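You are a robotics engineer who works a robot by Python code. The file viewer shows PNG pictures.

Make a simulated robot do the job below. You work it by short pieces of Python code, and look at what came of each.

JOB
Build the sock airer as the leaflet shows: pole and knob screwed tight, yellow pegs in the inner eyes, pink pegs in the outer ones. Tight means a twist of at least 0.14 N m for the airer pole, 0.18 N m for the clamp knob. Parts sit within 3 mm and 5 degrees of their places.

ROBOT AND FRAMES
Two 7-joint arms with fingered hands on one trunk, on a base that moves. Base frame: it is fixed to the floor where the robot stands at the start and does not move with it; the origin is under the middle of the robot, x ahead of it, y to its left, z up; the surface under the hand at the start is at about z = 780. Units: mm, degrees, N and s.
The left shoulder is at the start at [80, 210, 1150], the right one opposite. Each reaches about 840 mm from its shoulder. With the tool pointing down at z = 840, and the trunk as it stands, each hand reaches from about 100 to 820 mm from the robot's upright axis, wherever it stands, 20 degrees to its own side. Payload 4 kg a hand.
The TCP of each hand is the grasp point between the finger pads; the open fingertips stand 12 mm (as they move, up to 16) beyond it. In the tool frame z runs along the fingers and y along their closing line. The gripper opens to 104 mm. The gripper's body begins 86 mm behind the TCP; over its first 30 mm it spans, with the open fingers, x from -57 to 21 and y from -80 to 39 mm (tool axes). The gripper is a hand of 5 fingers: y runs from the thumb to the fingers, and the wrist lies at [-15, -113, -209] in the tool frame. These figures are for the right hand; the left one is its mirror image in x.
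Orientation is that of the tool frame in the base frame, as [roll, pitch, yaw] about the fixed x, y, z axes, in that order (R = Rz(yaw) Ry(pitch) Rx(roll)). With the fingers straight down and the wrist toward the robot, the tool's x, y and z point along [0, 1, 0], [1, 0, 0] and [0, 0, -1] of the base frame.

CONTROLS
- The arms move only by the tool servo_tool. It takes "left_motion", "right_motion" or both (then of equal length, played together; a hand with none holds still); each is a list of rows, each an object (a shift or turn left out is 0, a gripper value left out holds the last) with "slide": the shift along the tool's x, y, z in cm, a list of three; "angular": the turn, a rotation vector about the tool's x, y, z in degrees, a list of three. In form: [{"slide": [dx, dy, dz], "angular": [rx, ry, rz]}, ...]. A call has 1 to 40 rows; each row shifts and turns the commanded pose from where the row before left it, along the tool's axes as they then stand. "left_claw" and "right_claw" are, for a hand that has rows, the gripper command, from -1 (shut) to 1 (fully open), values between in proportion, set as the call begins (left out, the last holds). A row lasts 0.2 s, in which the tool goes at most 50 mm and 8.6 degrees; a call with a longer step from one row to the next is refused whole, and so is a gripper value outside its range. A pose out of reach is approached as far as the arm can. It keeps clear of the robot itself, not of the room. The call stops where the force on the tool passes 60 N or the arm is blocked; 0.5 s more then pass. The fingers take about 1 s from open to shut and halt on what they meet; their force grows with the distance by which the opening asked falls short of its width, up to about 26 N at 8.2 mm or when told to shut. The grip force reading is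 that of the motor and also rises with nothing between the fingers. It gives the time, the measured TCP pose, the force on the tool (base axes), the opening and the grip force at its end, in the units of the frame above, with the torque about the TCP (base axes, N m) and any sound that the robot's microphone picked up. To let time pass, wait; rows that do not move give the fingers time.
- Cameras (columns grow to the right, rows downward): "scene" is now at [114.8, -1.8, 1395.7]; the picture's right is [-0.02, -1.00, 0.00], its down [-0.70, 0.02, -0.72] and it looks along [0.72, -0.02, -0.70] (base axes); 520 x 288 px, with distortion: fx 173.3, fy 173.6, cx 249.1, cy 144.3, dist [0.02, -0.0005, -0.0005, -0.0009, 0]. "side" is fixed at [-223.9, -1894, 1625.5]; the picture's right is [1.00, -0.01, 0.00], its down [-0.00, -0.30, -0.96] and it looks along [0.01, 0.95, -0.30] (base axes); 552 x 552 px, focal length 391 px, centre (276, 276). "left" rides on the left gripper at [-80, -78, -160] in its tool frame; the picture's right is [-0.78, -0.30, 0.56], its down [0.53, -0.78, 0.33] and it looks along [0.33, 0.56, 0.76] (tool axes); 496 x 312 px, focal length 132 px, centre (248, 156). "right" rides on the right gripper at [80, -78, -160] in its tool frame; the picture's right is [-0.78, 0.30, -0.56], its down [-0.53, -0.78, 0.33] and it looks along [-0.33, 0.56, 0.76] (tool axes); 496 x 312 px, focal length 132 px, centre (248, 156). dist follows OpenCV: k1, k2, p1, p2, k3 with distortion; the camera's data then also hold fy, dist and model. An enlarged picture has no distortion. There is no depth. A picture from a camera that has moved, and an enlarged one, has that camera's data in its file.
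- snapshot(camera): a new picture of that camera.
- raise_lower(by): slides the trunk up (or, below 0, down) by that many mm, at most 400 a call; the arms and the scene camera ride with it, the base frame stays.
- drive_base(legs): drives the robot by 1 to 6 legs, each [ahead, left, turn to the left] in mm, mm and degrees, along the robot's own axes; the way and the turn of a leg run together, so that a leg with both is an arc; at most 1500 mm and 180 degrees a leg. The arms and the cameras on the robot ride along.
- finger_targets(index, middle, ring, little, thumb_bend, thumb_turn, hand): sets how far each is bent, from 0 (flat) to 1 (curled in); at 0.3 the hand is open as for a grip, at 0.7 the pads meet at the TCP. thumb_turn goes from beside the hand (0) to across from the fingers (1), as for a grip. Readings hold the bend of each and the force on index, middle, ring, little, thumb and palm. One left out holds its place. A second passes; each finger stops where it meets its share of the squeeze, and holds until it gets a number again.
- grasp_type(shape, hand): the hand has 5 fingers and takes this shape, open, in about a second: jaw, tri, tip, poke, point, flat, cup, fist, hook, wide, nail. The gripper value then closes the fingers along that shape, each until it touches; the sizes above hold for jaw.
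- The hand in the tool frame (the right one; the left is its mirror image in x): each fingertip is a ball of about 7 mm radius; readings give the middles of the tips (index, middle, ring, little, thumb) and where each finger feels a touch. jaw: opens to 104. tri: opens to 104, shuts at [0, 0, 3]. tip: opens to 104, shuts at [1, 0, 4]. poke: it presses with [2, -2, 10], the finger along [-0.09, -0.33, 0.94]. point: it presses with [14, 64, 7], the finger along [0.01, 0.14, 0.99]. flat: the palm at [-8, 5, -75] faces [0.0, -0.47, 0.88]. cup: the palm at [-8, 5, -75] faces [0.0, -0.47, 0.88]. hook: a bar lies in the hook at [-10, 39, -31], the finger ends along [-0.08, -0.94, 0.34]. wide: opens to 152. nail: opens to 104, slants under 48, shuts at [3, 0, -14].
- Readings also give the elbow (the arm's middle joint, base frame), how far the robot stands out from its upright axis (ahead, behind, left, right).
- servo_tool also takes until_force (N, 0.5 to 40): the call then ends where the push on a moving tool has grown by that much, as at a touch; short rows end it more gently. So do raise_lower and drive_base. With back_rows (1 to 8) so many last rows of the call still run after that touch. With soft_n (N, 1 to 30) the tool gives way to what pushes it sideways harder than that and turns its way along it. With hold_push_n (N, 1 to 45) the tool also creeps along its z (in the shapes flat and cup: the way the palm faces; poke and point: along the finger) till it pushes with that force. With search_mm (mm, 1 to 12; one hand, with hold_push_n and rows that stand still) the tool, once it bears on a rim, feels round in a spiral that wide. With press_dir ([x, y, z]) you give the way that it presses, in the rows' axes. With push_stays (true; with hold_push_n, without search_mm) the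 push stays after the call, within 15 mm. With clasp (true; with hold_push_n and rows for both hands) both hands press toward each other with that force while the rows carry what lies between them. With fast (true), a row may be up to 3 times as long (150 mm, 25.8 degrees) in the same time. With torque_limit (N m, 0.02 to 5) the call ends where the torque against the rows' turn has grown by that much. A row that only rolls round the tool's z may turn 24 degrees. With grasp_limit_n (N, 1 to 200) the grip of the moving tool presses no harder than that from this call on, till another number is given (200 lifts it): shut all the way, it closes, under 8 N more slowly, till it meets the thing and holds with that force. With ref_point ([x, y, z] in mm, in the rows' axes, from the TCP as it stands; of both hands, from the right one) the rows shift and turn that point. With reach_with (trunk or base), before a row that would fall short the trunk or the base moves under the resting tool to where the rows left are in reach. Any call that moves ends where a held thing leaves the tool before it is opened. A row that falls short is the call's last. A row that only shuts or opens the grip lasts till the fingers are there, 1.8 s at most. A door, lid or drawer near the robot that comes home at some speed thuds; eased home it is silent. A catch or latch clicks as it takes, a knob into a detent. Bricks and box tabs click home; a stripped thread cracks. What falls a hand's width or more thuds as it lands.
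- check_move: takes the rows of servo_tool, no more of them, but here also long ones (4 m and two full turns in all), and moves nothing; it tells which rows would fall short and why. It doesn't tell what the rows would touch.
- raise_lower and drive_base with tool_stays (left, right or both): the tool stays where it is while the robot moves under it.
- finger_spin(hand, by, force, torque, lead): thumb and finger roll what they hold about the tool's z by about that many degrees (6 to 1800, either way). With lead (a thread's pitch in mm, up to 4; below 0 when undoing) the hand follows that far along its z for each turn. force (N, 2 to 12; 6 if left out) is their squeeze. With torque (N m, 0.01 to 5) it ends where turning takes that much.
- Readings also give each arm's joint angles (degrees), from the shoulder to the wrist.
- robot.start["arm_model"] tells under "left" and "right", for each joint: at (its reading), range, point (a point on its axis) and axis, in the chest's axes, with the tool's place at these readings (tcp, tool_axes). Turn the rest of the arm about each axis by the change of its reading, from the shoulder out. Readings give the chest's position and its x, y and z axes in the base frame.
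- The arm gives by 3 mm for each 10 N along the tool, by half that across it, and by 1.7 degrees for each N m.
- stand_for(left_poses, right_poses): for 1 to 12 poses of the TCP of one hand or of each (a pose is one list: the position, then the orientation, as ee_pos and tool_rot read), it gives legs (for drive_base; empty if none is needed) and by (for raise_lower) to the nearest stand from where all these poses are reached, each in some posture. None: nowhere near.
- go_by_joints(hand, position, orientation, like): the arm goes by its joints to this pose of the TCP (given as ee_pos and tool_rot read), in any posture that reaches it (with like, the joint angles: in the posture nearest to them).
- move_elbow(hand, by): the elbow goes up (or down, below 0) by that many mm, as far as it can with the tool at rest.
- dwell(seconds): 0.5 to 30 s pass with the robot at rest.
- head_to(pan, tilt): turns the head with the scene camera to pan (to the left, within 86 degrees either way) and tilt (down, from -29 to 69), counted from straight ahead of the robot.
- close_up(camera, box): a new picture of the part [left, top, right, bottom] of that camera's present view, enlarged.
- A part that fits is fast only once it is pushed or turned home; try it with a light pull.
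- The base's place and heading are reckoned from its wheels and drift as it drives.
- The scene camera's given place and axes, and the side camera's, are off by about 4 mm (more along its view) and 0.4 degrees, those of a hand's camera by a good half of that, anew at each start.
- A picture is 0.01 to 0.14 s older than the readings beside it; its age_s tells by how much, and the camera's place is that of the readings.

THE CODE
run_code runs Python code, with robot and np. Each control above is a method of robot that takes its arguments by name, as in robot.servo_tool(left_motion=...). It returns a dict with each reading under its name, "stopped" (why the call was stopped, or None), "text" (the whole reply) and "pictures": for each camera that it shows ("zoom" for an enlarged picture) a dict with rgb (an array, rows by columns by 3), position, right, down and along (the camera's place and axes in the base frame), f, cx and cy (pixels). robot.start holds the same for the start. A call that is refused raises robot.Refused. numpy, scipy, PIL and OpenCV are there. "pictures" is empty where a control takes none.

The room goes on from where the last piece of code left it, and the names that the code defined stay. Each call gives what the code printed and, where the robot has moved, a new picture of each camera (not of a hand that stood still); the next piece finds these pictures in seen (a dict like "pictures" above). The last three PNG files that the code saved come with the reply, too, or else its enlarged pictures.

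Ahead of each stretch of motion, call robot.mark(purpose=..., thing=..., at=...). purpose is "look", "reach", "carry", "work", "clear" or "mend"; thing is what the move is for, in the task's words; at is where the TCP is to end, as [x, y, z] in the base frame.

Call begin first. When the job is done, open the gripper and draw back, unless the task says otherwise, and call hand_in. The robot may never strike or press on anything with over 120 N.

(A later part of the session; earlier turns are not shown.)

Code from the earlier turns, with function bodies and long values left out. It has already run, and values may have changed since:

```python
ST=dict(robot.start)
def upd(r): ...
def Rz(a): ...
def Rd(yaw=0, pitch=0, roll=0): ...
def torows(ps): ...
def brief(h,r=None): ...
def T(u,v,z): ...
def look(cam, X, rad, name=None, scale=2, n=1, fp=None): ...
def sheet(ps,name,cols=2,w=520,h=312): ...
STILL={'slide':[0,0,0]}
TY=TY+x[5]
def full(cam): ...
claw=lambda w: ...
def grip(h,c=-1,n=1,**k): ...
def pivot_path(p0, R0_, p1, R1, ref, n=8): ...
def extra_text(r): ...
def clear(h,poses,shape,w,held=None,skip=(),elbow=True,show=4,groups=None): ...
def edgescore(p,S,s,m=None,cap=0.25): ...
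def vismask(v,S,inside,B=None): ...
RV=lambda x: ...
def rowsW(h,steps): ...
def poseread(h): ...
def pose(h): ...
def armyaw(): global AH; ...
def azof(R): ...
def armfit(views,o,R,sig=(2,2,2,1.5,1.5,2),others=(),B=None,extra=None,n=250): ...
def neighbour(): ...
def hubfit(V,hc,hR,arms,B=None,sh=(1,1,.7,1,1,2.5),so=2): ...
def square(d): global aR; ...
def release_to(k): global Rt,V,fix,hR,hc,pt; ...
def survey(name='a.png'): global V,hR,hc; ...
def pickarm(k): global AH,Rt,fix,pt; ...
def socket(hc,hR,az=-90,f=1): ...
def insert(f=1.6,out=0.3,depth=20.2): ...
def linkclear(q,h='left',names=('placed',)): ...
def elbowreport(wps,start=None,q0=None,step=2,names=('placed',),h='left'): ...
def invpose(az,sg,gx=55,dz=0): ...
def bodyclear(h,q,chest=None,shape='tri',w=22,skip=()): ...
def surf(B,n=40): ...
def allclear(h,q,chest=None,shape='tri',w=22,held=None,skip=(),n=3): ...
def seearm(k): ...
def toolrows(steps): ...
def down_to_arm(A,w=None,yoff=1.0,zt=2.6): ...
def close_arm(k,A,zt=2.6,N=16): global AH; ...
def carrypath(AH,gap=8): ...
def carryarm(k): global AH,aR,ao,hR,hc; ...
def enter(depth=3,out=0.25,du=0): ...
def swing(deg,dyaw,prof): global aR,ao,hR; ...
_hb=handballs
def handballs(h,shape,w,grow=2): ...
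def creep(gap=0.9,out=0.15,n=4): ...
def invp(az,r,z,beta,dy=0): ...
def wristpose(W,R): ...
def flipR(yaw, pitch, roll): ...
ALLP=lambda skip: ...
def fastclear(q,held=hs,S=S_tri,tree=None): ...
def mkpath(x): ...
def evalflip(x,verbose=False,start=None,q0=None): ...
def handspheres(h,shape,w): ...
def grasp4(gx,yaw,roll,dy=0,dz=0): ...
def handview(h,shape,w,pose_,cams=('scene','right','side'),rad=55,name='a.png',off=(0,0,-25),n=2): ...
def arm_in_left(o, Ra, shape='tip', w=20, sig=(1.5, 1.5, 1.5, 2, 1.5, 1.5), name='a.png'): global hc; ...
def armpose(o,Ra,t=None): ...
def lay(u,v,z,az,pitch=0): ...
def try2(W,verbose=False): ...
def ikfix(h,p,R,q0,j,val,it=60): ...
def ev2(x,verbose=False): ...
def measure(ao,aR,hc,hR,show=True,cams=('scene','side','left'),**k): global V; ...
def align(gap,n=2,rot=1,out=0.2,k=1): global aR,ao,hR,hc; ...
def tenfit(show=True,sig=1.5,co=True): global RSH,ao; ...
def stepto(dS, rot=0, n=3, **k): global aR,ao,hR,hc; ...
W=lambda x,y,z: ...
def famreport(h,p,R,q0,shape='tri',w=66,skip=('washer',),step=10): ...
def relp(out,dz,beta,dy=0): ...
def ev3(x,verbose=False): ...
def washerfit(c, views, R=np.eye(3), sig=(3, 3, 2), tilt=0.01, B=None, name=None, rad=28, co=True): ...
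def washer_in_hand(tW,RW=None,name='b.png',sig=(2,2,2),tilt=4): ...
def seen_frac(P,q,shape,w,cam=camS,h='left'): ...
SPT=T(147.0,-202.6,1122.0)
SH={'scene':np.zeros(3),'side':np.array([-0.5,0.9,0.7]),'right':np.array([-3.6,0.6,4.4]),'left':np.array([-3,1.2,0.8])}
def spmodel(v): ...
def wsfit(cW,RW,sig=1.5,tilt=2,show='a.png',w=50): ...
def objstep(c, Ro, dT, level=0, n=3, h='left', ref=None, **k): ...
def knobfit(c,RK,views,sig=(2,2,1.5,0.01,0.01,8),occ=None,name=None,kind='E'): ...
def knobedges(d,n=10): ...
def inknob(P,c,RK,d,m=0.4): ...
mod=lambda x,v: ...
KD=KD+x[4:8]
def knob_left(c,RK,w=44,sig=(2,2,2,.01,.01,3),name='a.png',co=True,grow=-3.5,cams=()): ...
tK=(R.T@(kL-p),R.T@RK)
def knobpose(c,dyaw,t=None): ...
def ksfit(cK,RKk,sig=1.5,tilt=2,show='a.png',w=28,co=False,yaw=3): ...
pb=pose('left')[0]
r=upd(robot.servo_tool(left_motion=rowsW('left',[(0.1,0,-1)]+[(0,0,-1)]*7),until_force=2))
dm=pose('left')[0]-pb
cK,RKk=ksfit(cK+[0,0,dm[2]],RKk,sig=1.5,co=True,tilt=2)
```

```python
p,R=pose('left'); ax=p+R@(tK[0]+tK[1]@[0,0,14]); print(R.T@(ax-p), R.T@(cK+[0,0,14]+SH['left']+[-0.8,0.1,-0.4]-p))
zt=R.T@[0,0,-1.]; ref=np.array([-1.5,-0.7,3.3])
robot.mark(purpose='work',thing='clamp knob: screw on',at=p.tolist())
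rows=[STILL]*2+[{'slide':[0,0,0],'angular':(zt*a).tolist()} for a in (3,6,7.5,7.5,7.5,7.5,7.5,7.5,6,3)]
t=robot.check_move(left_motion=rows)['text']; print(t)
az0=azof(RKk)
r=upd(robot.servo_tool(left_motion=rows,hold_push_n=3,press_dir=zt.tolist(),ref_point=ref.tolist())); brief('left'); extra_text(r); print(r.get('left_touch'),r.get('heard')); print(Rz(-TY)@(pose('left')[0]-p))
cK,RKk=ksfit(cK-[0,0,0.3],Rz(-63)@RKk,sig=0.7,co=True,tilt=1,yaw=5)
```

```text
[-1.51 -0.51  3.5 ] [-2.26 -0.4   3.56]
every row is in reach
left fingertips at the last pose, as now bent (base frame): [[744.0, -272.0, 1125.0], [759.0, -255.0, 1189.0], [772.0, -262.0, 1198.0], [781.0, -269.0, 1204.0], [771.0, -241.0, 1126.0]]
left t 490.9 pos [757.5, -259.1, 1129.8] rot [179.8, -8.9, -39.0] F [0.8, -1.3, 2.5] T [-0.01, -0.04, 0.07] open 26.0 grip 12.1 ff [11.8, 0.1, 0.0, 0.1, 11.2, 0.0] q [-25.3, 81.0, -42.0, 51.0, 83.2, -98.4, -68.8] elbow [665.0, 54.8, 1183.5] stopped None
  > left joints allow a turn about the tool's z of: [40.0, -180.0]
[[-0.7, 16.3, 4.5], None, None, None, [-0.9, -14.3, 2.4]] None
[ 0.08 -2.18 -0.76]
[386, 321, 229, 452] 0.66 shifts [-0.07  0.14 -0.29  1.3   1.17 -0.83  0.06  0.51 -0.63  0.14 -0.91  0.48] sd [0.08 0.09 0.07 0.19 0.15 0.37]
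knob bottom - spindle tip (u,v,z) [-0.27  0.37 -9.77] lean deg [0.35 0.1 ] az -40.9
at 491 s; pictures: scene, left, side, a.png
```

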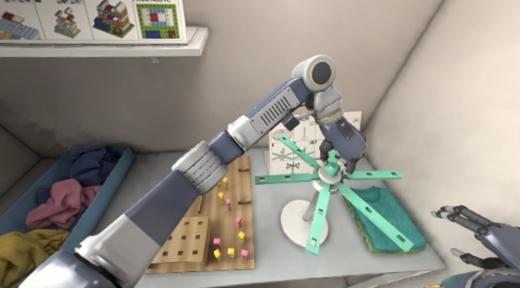

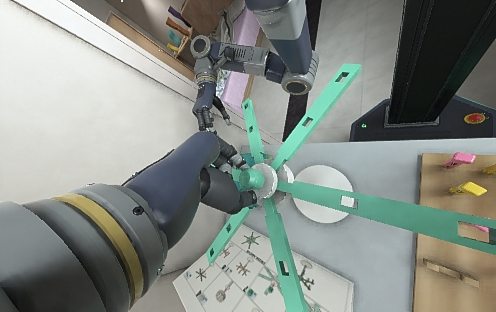

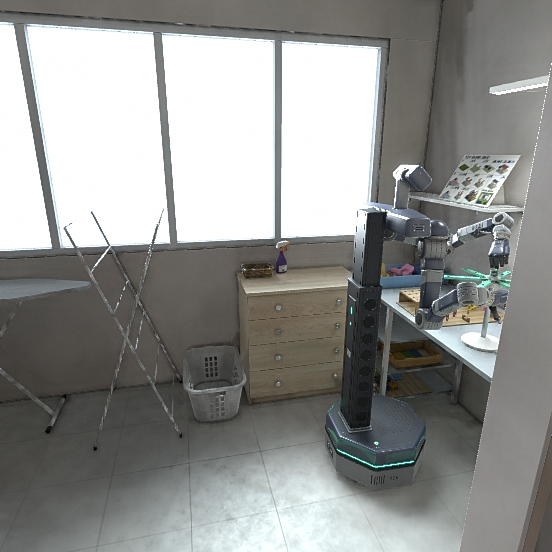

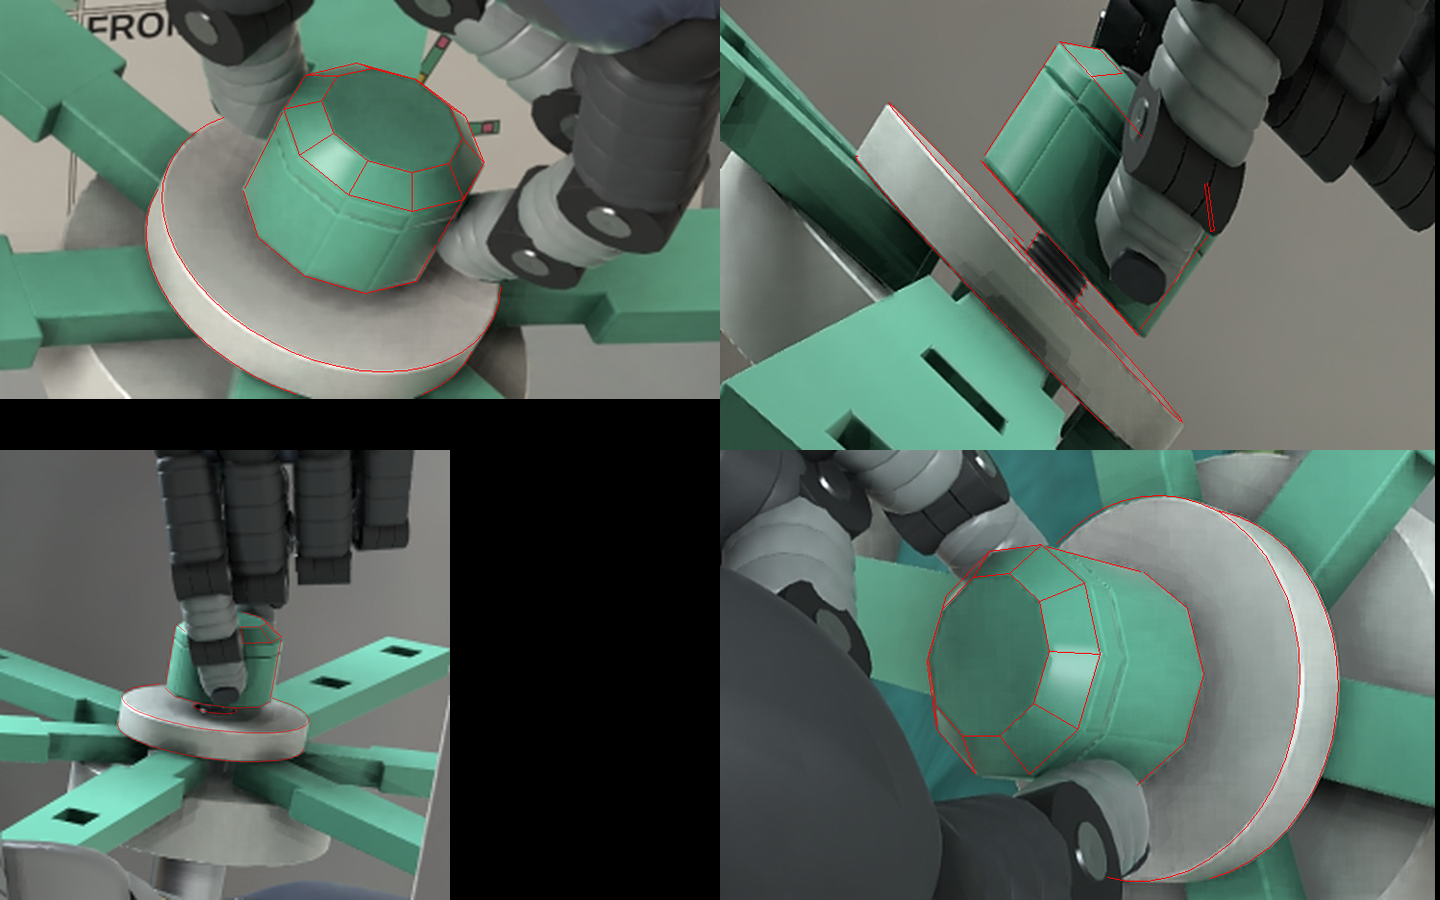

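```python
p,R=pose('left'); kl,RKl=knob_left(cK+SH['left']+[0.1,-0.9,0.5],RKk,w=28,sig=(1,1,1,.01,.01,2),name=None)
Rq=Rd(TY-108); mid=kl+[0,0,14]; pq=mid-Rq@[-0.2,-0.9,3.8]
r=upd(robot.servo_tool(left_motion=[STILL],left_claw=claw(42))); brief('left')
p,R=pose('left'); ps=[(p,R)]+pivot_path(p,R,pq,Rq,R.T@(mid-p),5); r=upd(robot.servo_tool(left_motion=torows(ps))); brief('left'); extra_text(r); print(r.get('left_touch'))
kl,RKl=knob_left(kl,RKl,w=42,sig=(1.5,1.5,1.5,.01,.01,2),cams=('scene',))
```

```text
knob middle in tool [-1.88 -0.07  2.41] lean [0.35 0.09] bottom [ 145.12 -203.14 1111.5 ] [398] 0.68 [0.05 0.19 0.2  0.01 0.01 0.38] [0. 0. 0.]
left t 492.4 pos [757.0, -258.0, 1128.5] rot [179.9, -8.8, -39.0] F [-0.6, 0.1, 0.4] T [-0.02, -0.01, -0.01] open 41.5 grip 0.2 ff [0.0, 0.0, 0.0, 0.0, 0.1, 0.0] q [-25.3, 80.9, -42.1, 51.1, 83.1, -98.5, -68.8] elbow [665.9, 52.6, 1181.7] stopped None
left t 493.8 pos [757.5, -258.8, 1128.8] rot [179.7, 0.0, -8.0] F [0.0, 0.1, -0.1] T [-0.01, -0.02, -0.04] open 41.5 grip 0.1 ff [0.0, 0.0, 0.1, 0.1, 0.0, 0.0] q [-22.6, 77.6, -42.1, 61.5, 74.1, -92.0, -33.8] elbow [663.8, 69.4, 1165.0] stopped None
  > left joints allow a turn about the tool's z of: [50.0, -140.0]
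None
knob middle in tool [-1.24 -1.71  2.76] lean [0.35 0.09] bottom [ 144.88 -202.08 1113.44] [500, 406] 0.78 [0.09 0.12 0.21 0.01 0.01 0.22] [ 2.22 -0.34 -2.23]
at 494 s; pictures: scene, left, side, a.png
```

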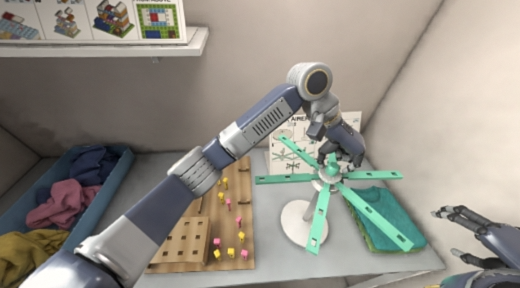

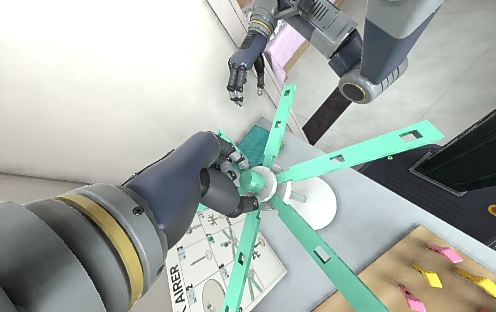

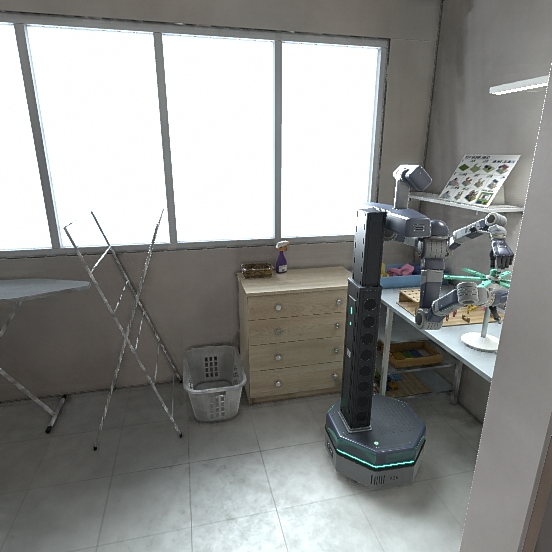

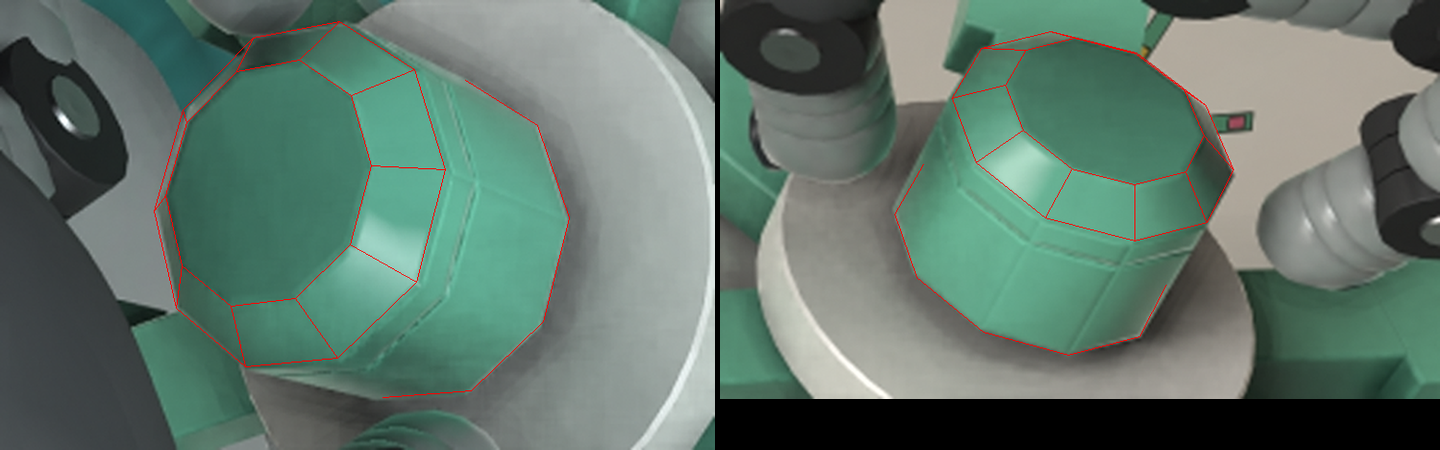

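```python
t0=ST['t']; r=upd(robot.finger_spin(hand='left',by=400,force=6,torque=0.1,lead=1.5)); brief('left'); extra_text(r); print(ST['t']-t0)
def knobheight(guess):
    global cK,RKk
    best=None
    V=[look(c,[cK+[0,0,14]],30,n=2) for c in ('scene',)]; E=knobedges(KD); c0=np.r_[cK[:2],guess]
    B=_hb('left','tip',36,-2.5); B[:,:3]-=SH['left']; sc=[]
    for a in range(0,36,3):
        Rk_=Rz(TY+a); k=vismask(V[0],E@Rk_.T+c0,lambda P:inknob(P,c0,Rk_,KD),B); sc.append(edgescore(V[0],E[k]@Rk_.T+c0+SH['scene'],2.5)/max(k.sum(),1))
    a=3*int(np.argmax(sc)); cK,RKk=ksfit(c0,Rz(TY+a),sig=0.8,co=True,tilt=0.7,yaw=3,w=36)
knobheight(cK[2]-1.5)
```

```text
left t 520.5 pos [756.4, -259.1, 1128.4] rot [179.5, -0.2, -8.4] F [1.0, 0.3, 0.3] T [0.0, 0.04, 0.0] open 35.8 grip 0.0 ff [0.0, 0.0, 0.1, 0.0, 0.0, 0.0] q [-22.6, 77.4, -42.2, 61.5, 74.1, -91.9, -34.1] elbow [665.7, 69.9, 1164.2] stopped None
  > fingers rolled: 398.0
  > strokes: 12
26.69999999999999
[405, 354, 222, 523] 0.57 shifts [-0.14 -0.04 -0.09 -0.18 -0.51 -0.89 -0.23  0.24 -0.8  -0.78  0.48 -0.25] sd [0.07 0.08 0.07 0.14 0.18 0.26]
knob bottom - spindle tip (u,v,z) [ -0.03   0.5  -12.01] lean deg [-0.02 -0.18] az 11.3
at 521 s; pictures: scene, left, side, a.png
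```

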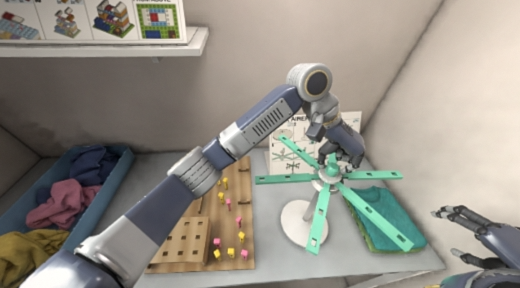

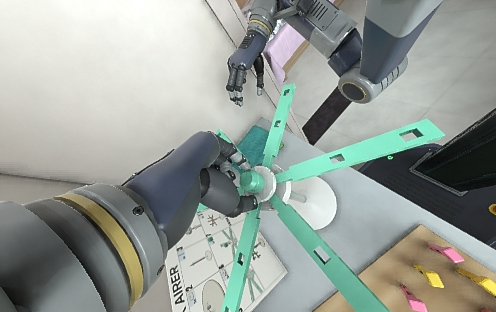

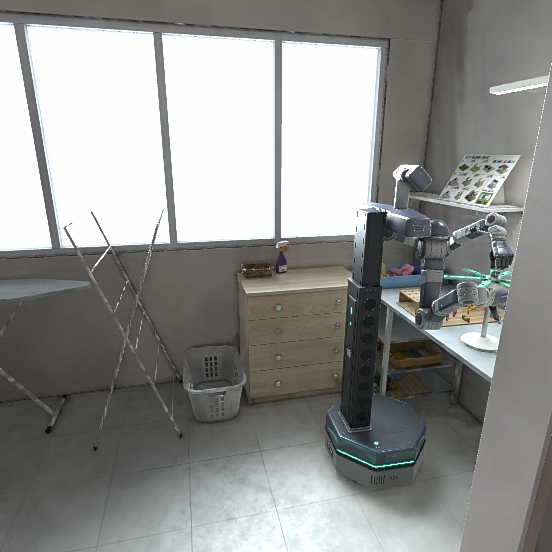

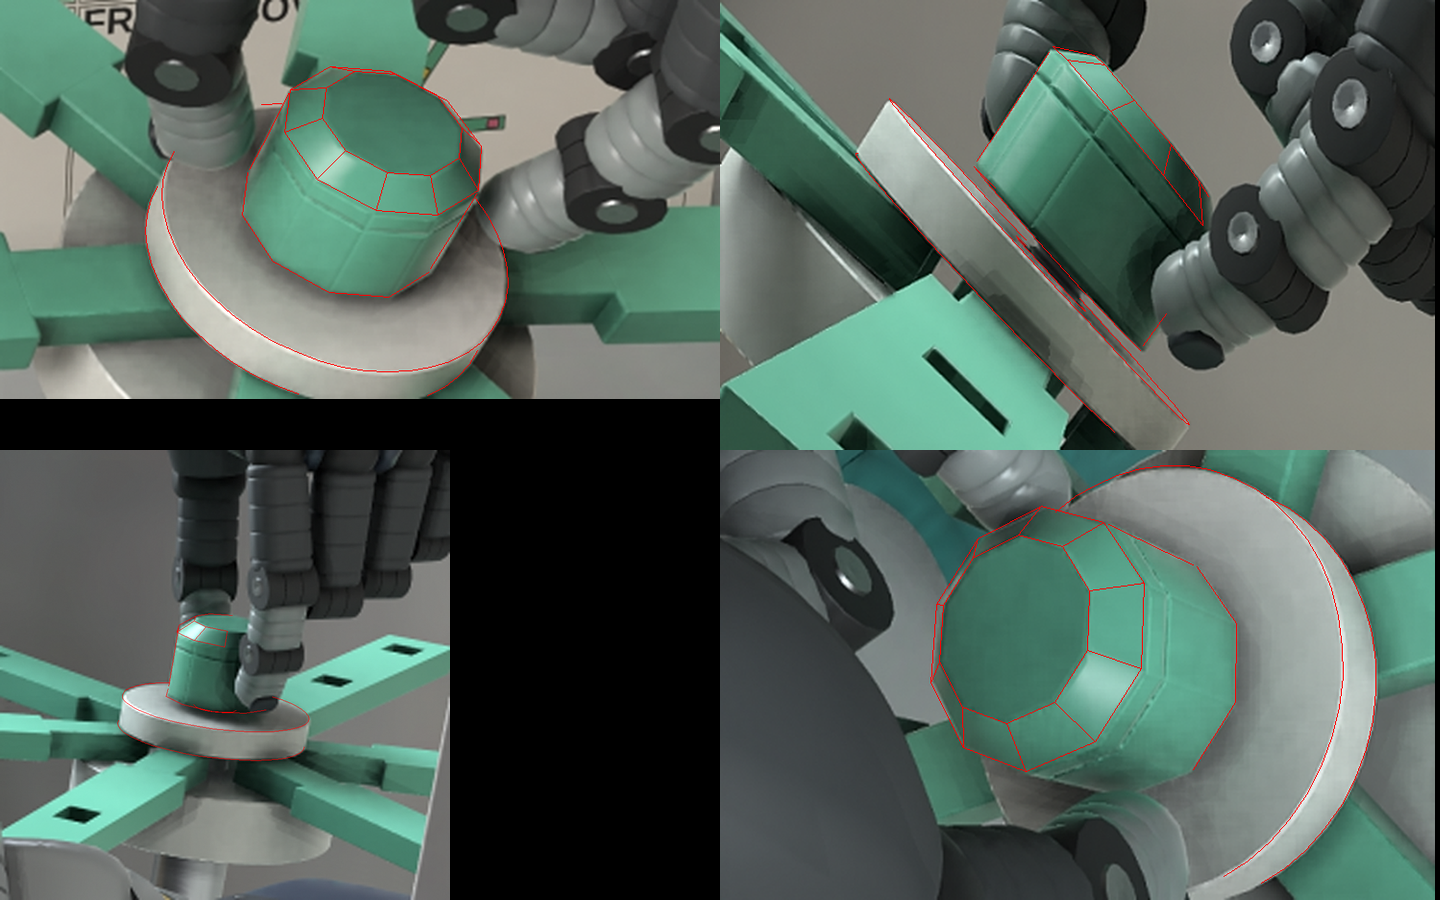

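```python
t0=ST['t']; r=upd(robot.finger_spin(hand='left',by=760,force=6,torque=0.06,lead=1.8)); brief('left'); extra_text(r); print(ST['t']-t0); print(r['text'][-300:])
knobheight(cK[2]-2.8)
```

```text
left t 547.2 pos [757.7, -258.3, 1125.8] rot [179.5, -0.2, -8.4] F [0.4, 0.0, 0.3] T [-0.01, -0.01, 0.01] open 26.9 grip 0.0 ff [0.1, 0.1, 0.0, 0.0, 0.0, 0.1] q [-22.5, 77.1, -42.2, 61.7, 73.9, -91.8, -34.2] elbow [662.7, 71.3, 1163.2] stopped the twist at the wrist rose to the torque asked for
  > fingers rolled: 482.0
  > strokes: 12
  > stopped: the twist at the wrist rose to the torque asked for
26.700000000000045
, 9.5]
stands out: [488.0, 270.0, 293.0, 563.0]
chest position: [337.2, -99.3, 1246.0]
chest axes: [[0.9859, 0.1672, -0.0009], [-0.1672, 0.9859, 0.0008], [0.001, -0.0006, 1.0]]
head pan, tilt: [-1.3, 44.2]
fingers rolled: 482.0
strokes: 12
stopped: the twist at the wrist rose to the torque asked for
[416, 277, 210, 479] 0.69 shifts [-0.33 -0.09 -0.01 -0.04 -0.23 -0.97 -0.03  0.12 -0.84 -1.34 -1.44  0.05] sd [0.07 0.09 0.09 0.15 0.17 0.26]
knob bottom - spindle tip (u,v,z) [  0.04   0.45 -14.89] lean deg [0.28 0.09] az 11.6
at 547 s; pictures: scene, left, side, a.png
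```

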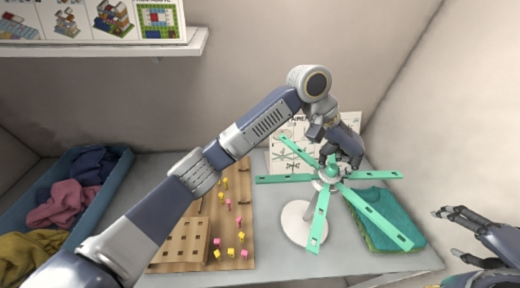

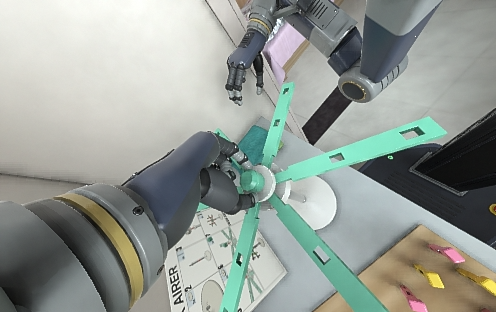

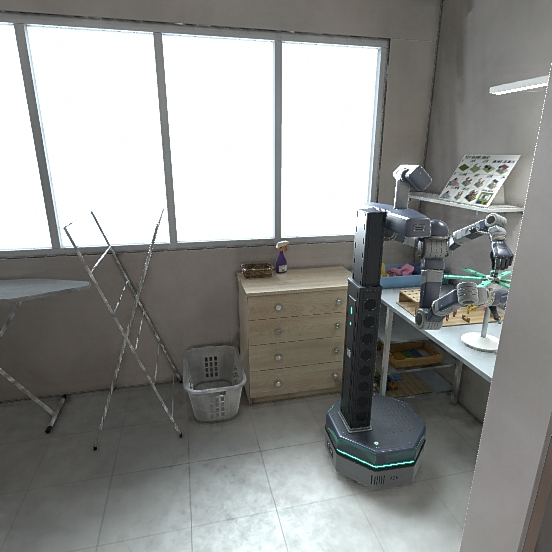

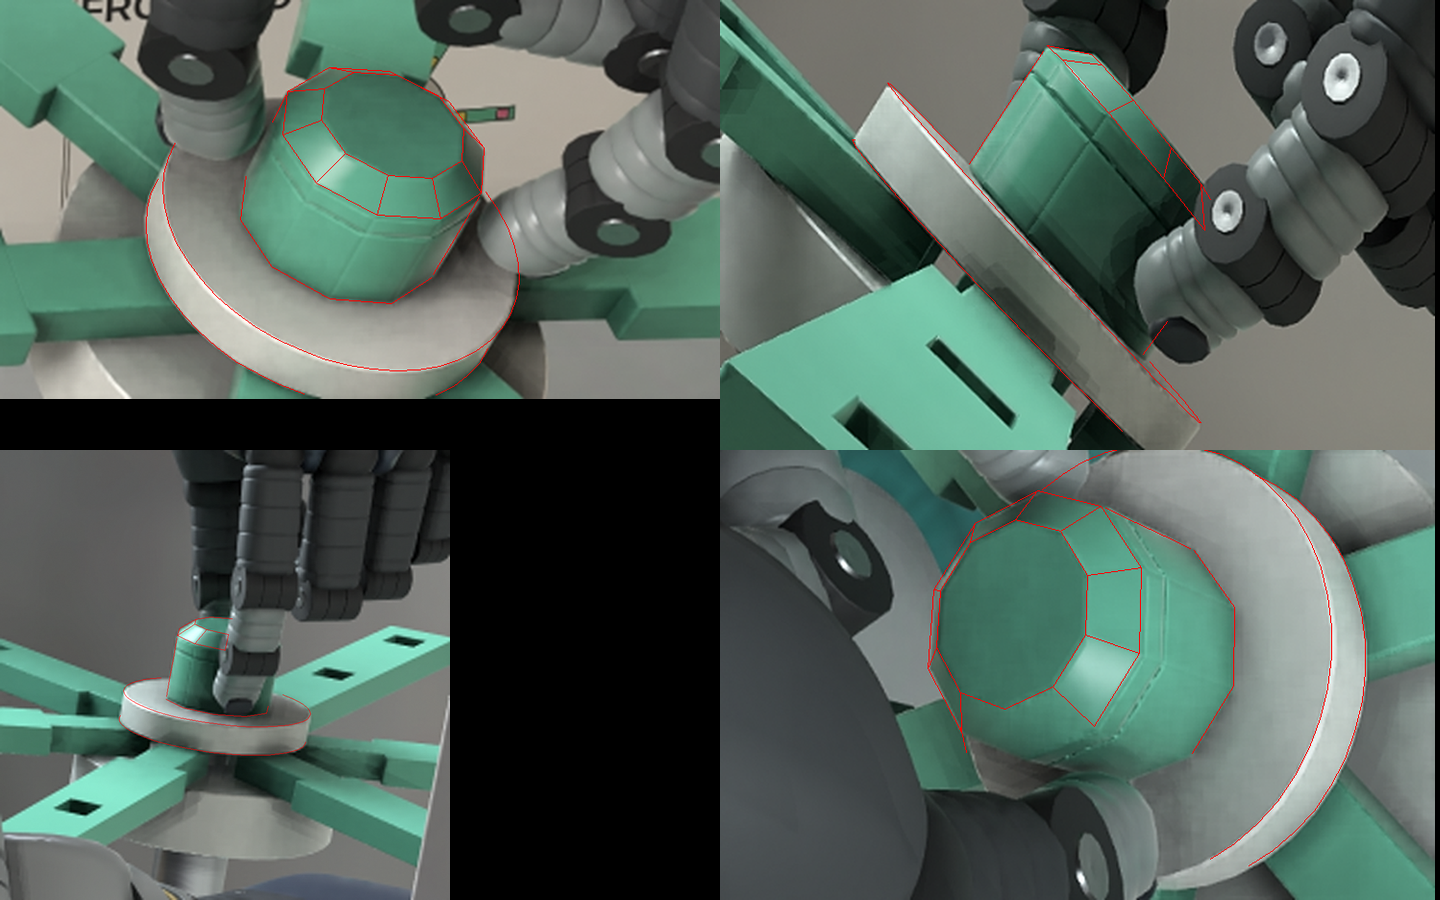

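```python
r=upd(robot.grasp_type(shape='tri',hand='left')); brief('left')
p,R=pose('left'); kl,RKl=knob_left(cK+SH['left']+[-1.3,-1.4,0],RKk,w=90,sig=(1.5,1.5,1.5,.01,.01,2),name=None)
mid=kl+[0,0,14]; Rq=Rd(TY-42.4); pq=mid-Rq@[0,-1.3,4.6]
ps=[(p,R)]+pivot_path(p,R,pq,Rq,R.T@(mid-p),9); print(robot.check_move(left_motion=torows(ps))['text'][:80],clear('left',ps,'tri',60,skip=('pole',),show=0)[:3])
r=upd(robot.servo_tool(left_motion=torows(ps),left_claw=claw(44))); brief('left'); extra_text(r); print(r.get('left_touch'),r['left_fingertips'])
kl,RKl=knob_left(kl,RKl,w=44,sig=(1.5,1.5,1.5,.01,.01,2))
```

```text
left t 548.2 pos [756.2, -260.1, 1125.5] rot [179.9, -0.2, -8.2] F [-0.4, 0.8, 0.0] T [0.01, 0.01, 0.0] open 98.9 grip 0.1 ff [0.0, 0.1, 0.1, 0.0, 0.1, 0.1] q [-22.6, 77.2, -42.3, 61.6, 73.8, -91.8, -34.0] elbow [664.3, 71.3, 1164.1] stopped None
knob middle in tool [-0.96 -1.93  4.4 ] lean [0.28 0.09] bottom [ 145.45 -203.27 1106.51] [484] 0.72 [0.09 0.12 0.22 0.01 0.01 0.28] [0. 0. 0.]
every row is in reach
left fingertips at the last pose, as now bent (base frame) [('placed', (16.5, 'thumbtip', 1)), ('hub', (27.1, 'thumbtip', 0)), ('wall', (305.3, 'wrist', 0))]
left t 550.5 pos [759.7, -256.9, 1126.0] rot [180.0, 0.1, 57.6] F [-0.1, 0.5, 0.0] T [-0.04, 0.02, -0.01] open 42.5 grip 0.1 ff [0.1, 0.0, 0.1, 0.0, 0.1, 0.0] q [-24.2, 76.1, -52.2, 81.4, 38.5, -97.4, 41.4] elbow [662.0, 66.1, 1161.6] stopped None
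  > left joints allow a turn about the tool's z of: [120.0, -70.0]
None [[-9.2, 28.8, 4.2], [9.2, 29.2, 3.8], [24.8, -7.4, -55.0], [36.0, -7.7, -62.3], [0.5, -29.9, 2.5]]
knob middle in tool [-0.88 -3.17  5.35] lean [0.28 0.09] bottom [ 144.16 -202.03 1107.11] [442] 0.98 [0.16 0.05 0.24 0.01 0.01 0.34] [0. 0. 0.]
at 550 s; pictures: scene, left, side, a.png
```

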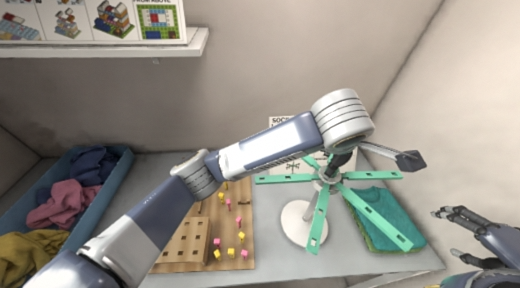

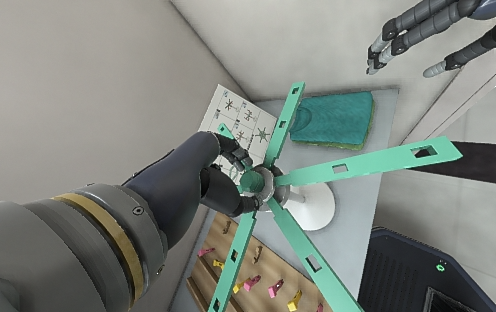

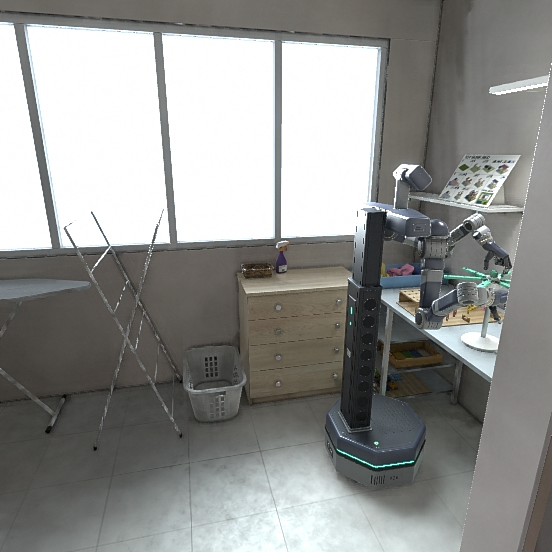

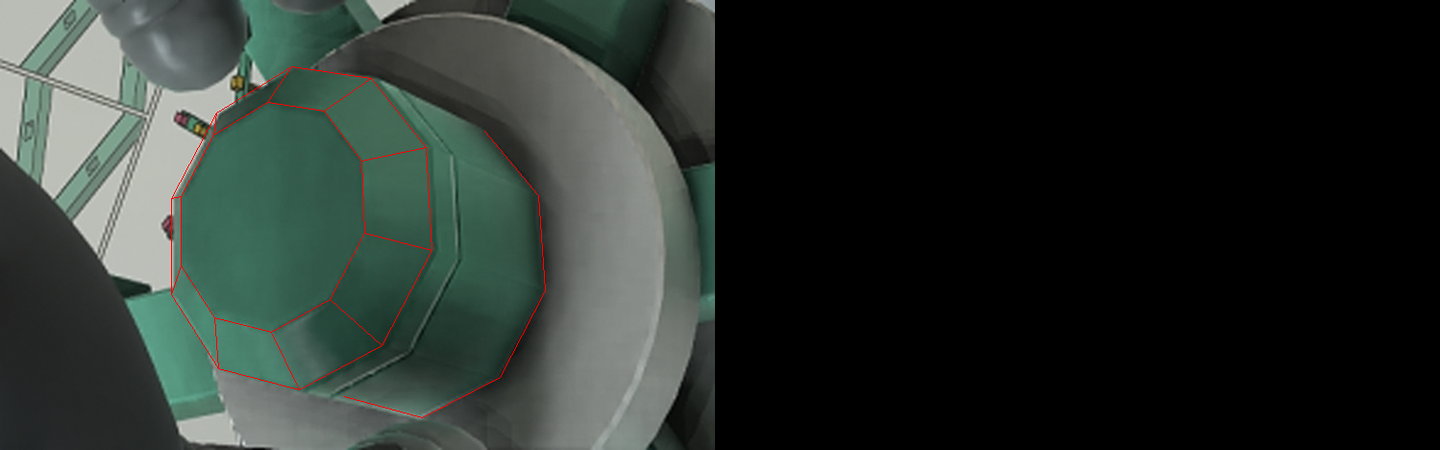

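```python
r=upd(robot.servo_tool(left_motion=toolrows([(-0.3,-0.8,0.6)]))); r=grip('left',-1,n=1,grasp_limit_n=24)
r=upd(robot.servo_tool(left_motion=[STILL]*3)); brief('left'); print(r.get('left_mean force'),r.get('left_touch'))
kl,RKl=knob_left(kl,RKl,w=30,sig=(1,1,1,.01,.01,2)); p,R=pose('left'); print(R.T@(kl+[0,0,14]-p))
```

```text
left t 552.5 pos [756.4, -257.5, 1126.2] rot [-179.9, 0.0, 57.3] F [-1.2, -1.3, -0.1] T [-0.03, 0.01, -0.06] open 24.3 grip 20.6 ff [7.2, 6.9, 0.0, 0.0, 14.5, 0.0] q [-24.2, 75.9, -52.3, 81.7, 38.5, -97.5, 41.4] elbow [661.1, 61.6, 1162.2] stopped None
[[-7.6, 18.0, 4.3], [10.5, 17.0, 4.0], [23.8, -8.2, -59.4], [36.7, -7.5, -64.2], [0.2, -20.8, 3.5]] [[-6.3, 14.0, 3.9], [6.8, 13.2, 3.7], None, None, [-0.5, -16.1, 2.9]]
  > left joints allow a turn about the tool's z of: [120.0, -70.0]
left t 553.5 pos [756.6, -257.2, 1126.3] rot [-180.0, -0.1, 57.4] F [-1.7, -1.2, 0.7] T [-0.03, 0.0, -0.05] open 20.7 grip 23.7 ff [11.2, 11.2, 0.0, 0.1, 23.0, 0.1] q [-24.2, 75.9, -52.3, 81.7, 38.5, -97.5, 41.3] elbow [661.1, 61.6, 1162.2] stopped None
[-1.47, -0.79, -0.1] [[-7.2, 14.6, 3.9], [7.4, 12.7, 4.2], None, None, [-1.2, -16.0, 1.5]]
knob middle in tool [-1.52 -3.01  2.71] lean [0.28 0.09] bottom [ 143.59 -201.75 1108.83] [376] 0.8 [0.19 0.04 0.27 0.01 0.01 0.47] [0. 0. 0.]
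[-1.59 -3.04  2.71]
at 553 s; pictures: scene, left, side, a.png
```

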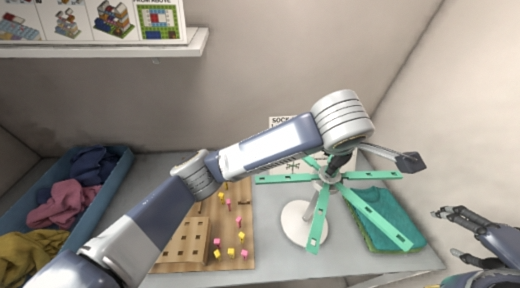

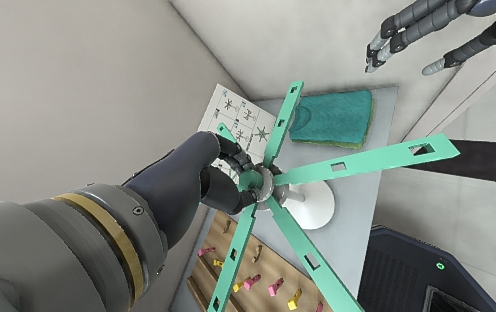

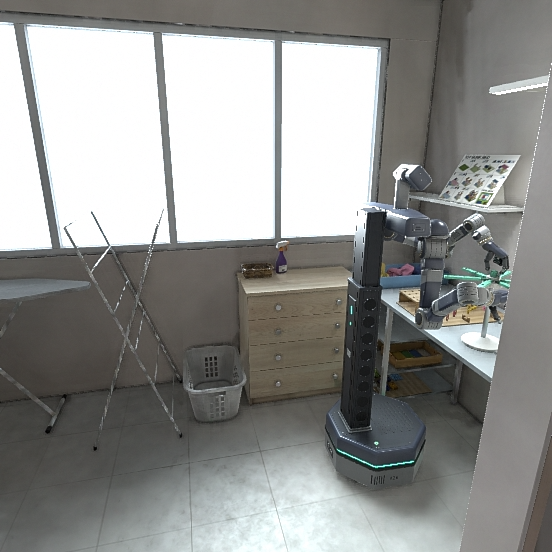

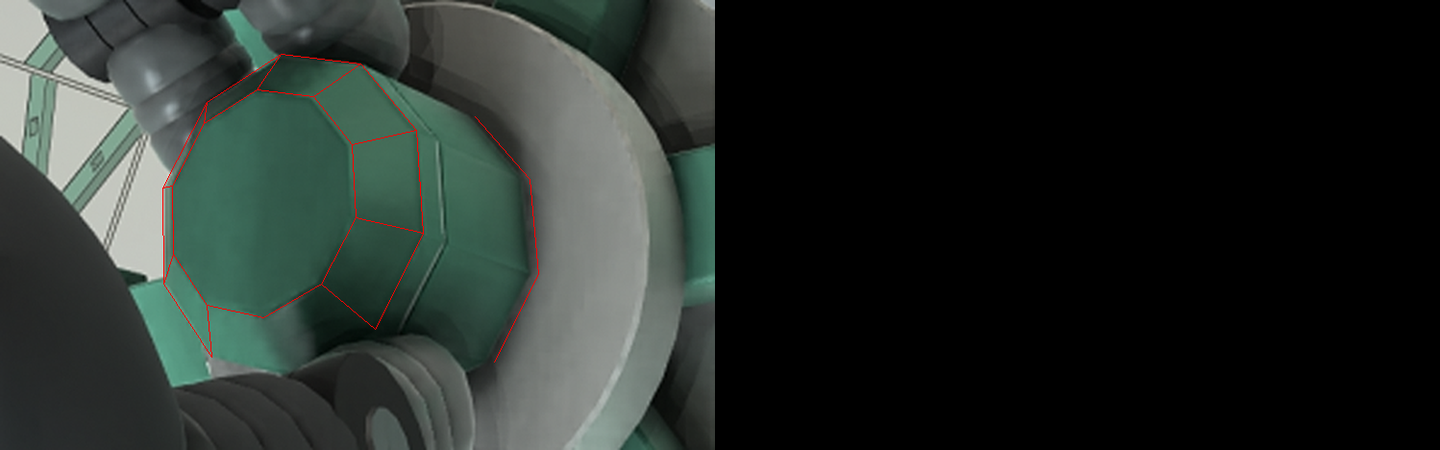

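```python
def turn(n,a,lim,ref=(-0.6,-1.8,0)):
    y0=ST['left_tool_rot'][2]
    r=upd(robot.servo_tool(left_motion=[{'slide':[0,0,0],'angular':[0,0,a]}]*n,torque_limit=lim,ref_point=list(ref))); brief('left'); extra_text(r); print('turned',y0-ST['left_tool_rot'][2],r.get('left_touch'),r.get('heard')); return r
img0=full('scene'); b0=look('scene',T(146,-202,790),95,n=2)
r=turn(14,3,0.2)
b1=look('scene',T(146,-202,790),95,n=2)
sheet([b0,b1,look('right',SPT-[0,0,20],50,n=2),look('side',SPT-[0,0,20],120,n=2)],'a.png',2,720,450)
```

```text
left t 556.6 pos [755.2, -256.6, 1125.0] rot [-179.9, 0.1, 15.5] F [2.0, 1.4, -0.3] T [-0.02, 0.01, 0.02] open 21.2 grip 23.9 ff [10.3, 13.1, 0.0, 0.0, 23.0, 0.0] q [-19.7, 75.1, -46.5, 74.1, 62.3, -87.9, -5.2] elbow [662.0, 87.7, 1151.3] stopped None
  > left joints allow a turn about the tool's z of: [80.0, -120.0]
turned 41.9 [[-6.0, 13.7, 3.9], [6.9, 12.6, 3.7], None, None, [0.6, -16.2, 0.8]] None
at 557 s; pictures: scene, left, side, a.png
```

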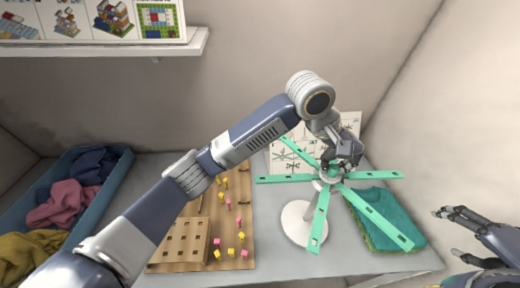

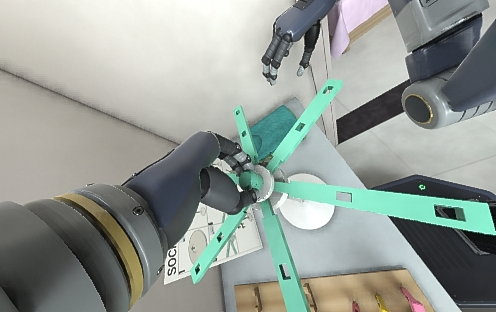

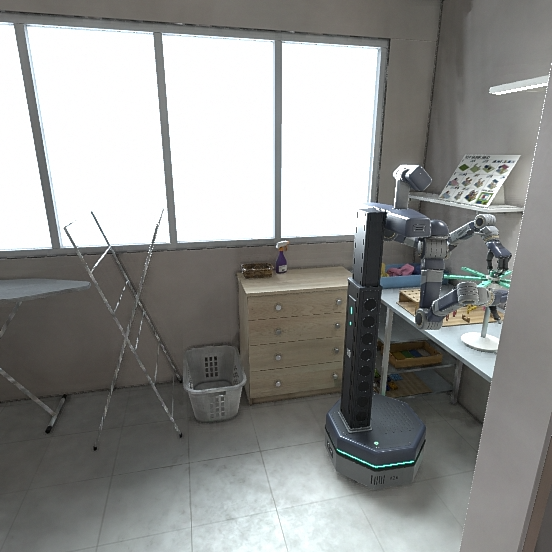

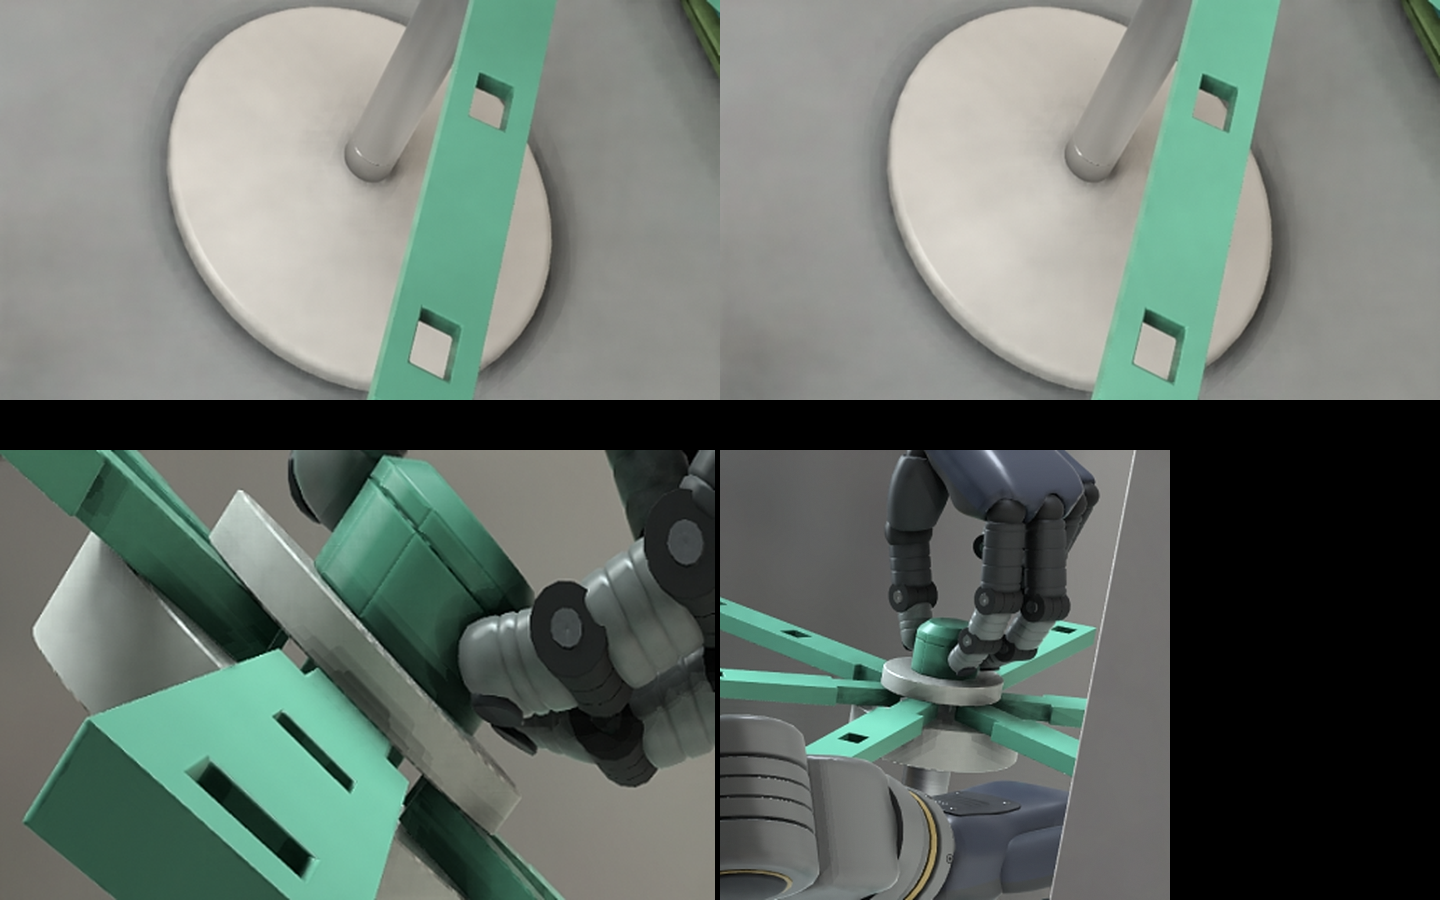

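```python
p,R=pose('left'); d=R.T@np.array([0.35,0.25,0])
y0=ST['left_tool_rot'][2]
rows=[{'slide':(d/10).tolist(),'angular':[0,0,3]}]+[{'slide':[0,0,0.002],'angular':[0,0,3]}]*19
r=upd(robot.servo_tool(left_motion=rows,torque_limit=0.2,ref_point=[-0.4,-1.2,0])); brief('left'); extra_text(r); print('turned',y0-ST['left_tool_rot'][2],r.get('left_touch'),r.get('heard'))
b1=look('scene',T(146,-202,790),95,n=2)
sheet([b0,b1,look('right',SPT-[0,0,20],50,n=2),look('side',SPT-[0,0,20],120,n=2)],'a.png',2,720,450)
```

```text
left t 560.8 pos [754.9, -256.7, 1124.8] rot [179.9, 0.2, -44.3] F [-0.9, -0.3, 0.1] T [0.02, 0.0, 0.03] open 21.2 grip 24.0 ff [11.0, 13.1, 0.0, 0.0, 22.1, 0.0] q [-32.0, 86.9, -42.5, 32.7, 85.0, -105.9, -76.3] elbow [660.9, 20.1, 1212.8] stopped None
  > left joints allow a turn about the tool's z of: [20.0, -180.0]
turned 59.8 [[-6.9, 14.3, 3.8], [7.9, 14.0, 3.6], None, None, [0.5, -15.7, 1.8]] None
at 561 s; pictures: scene, left, side, a.png
```

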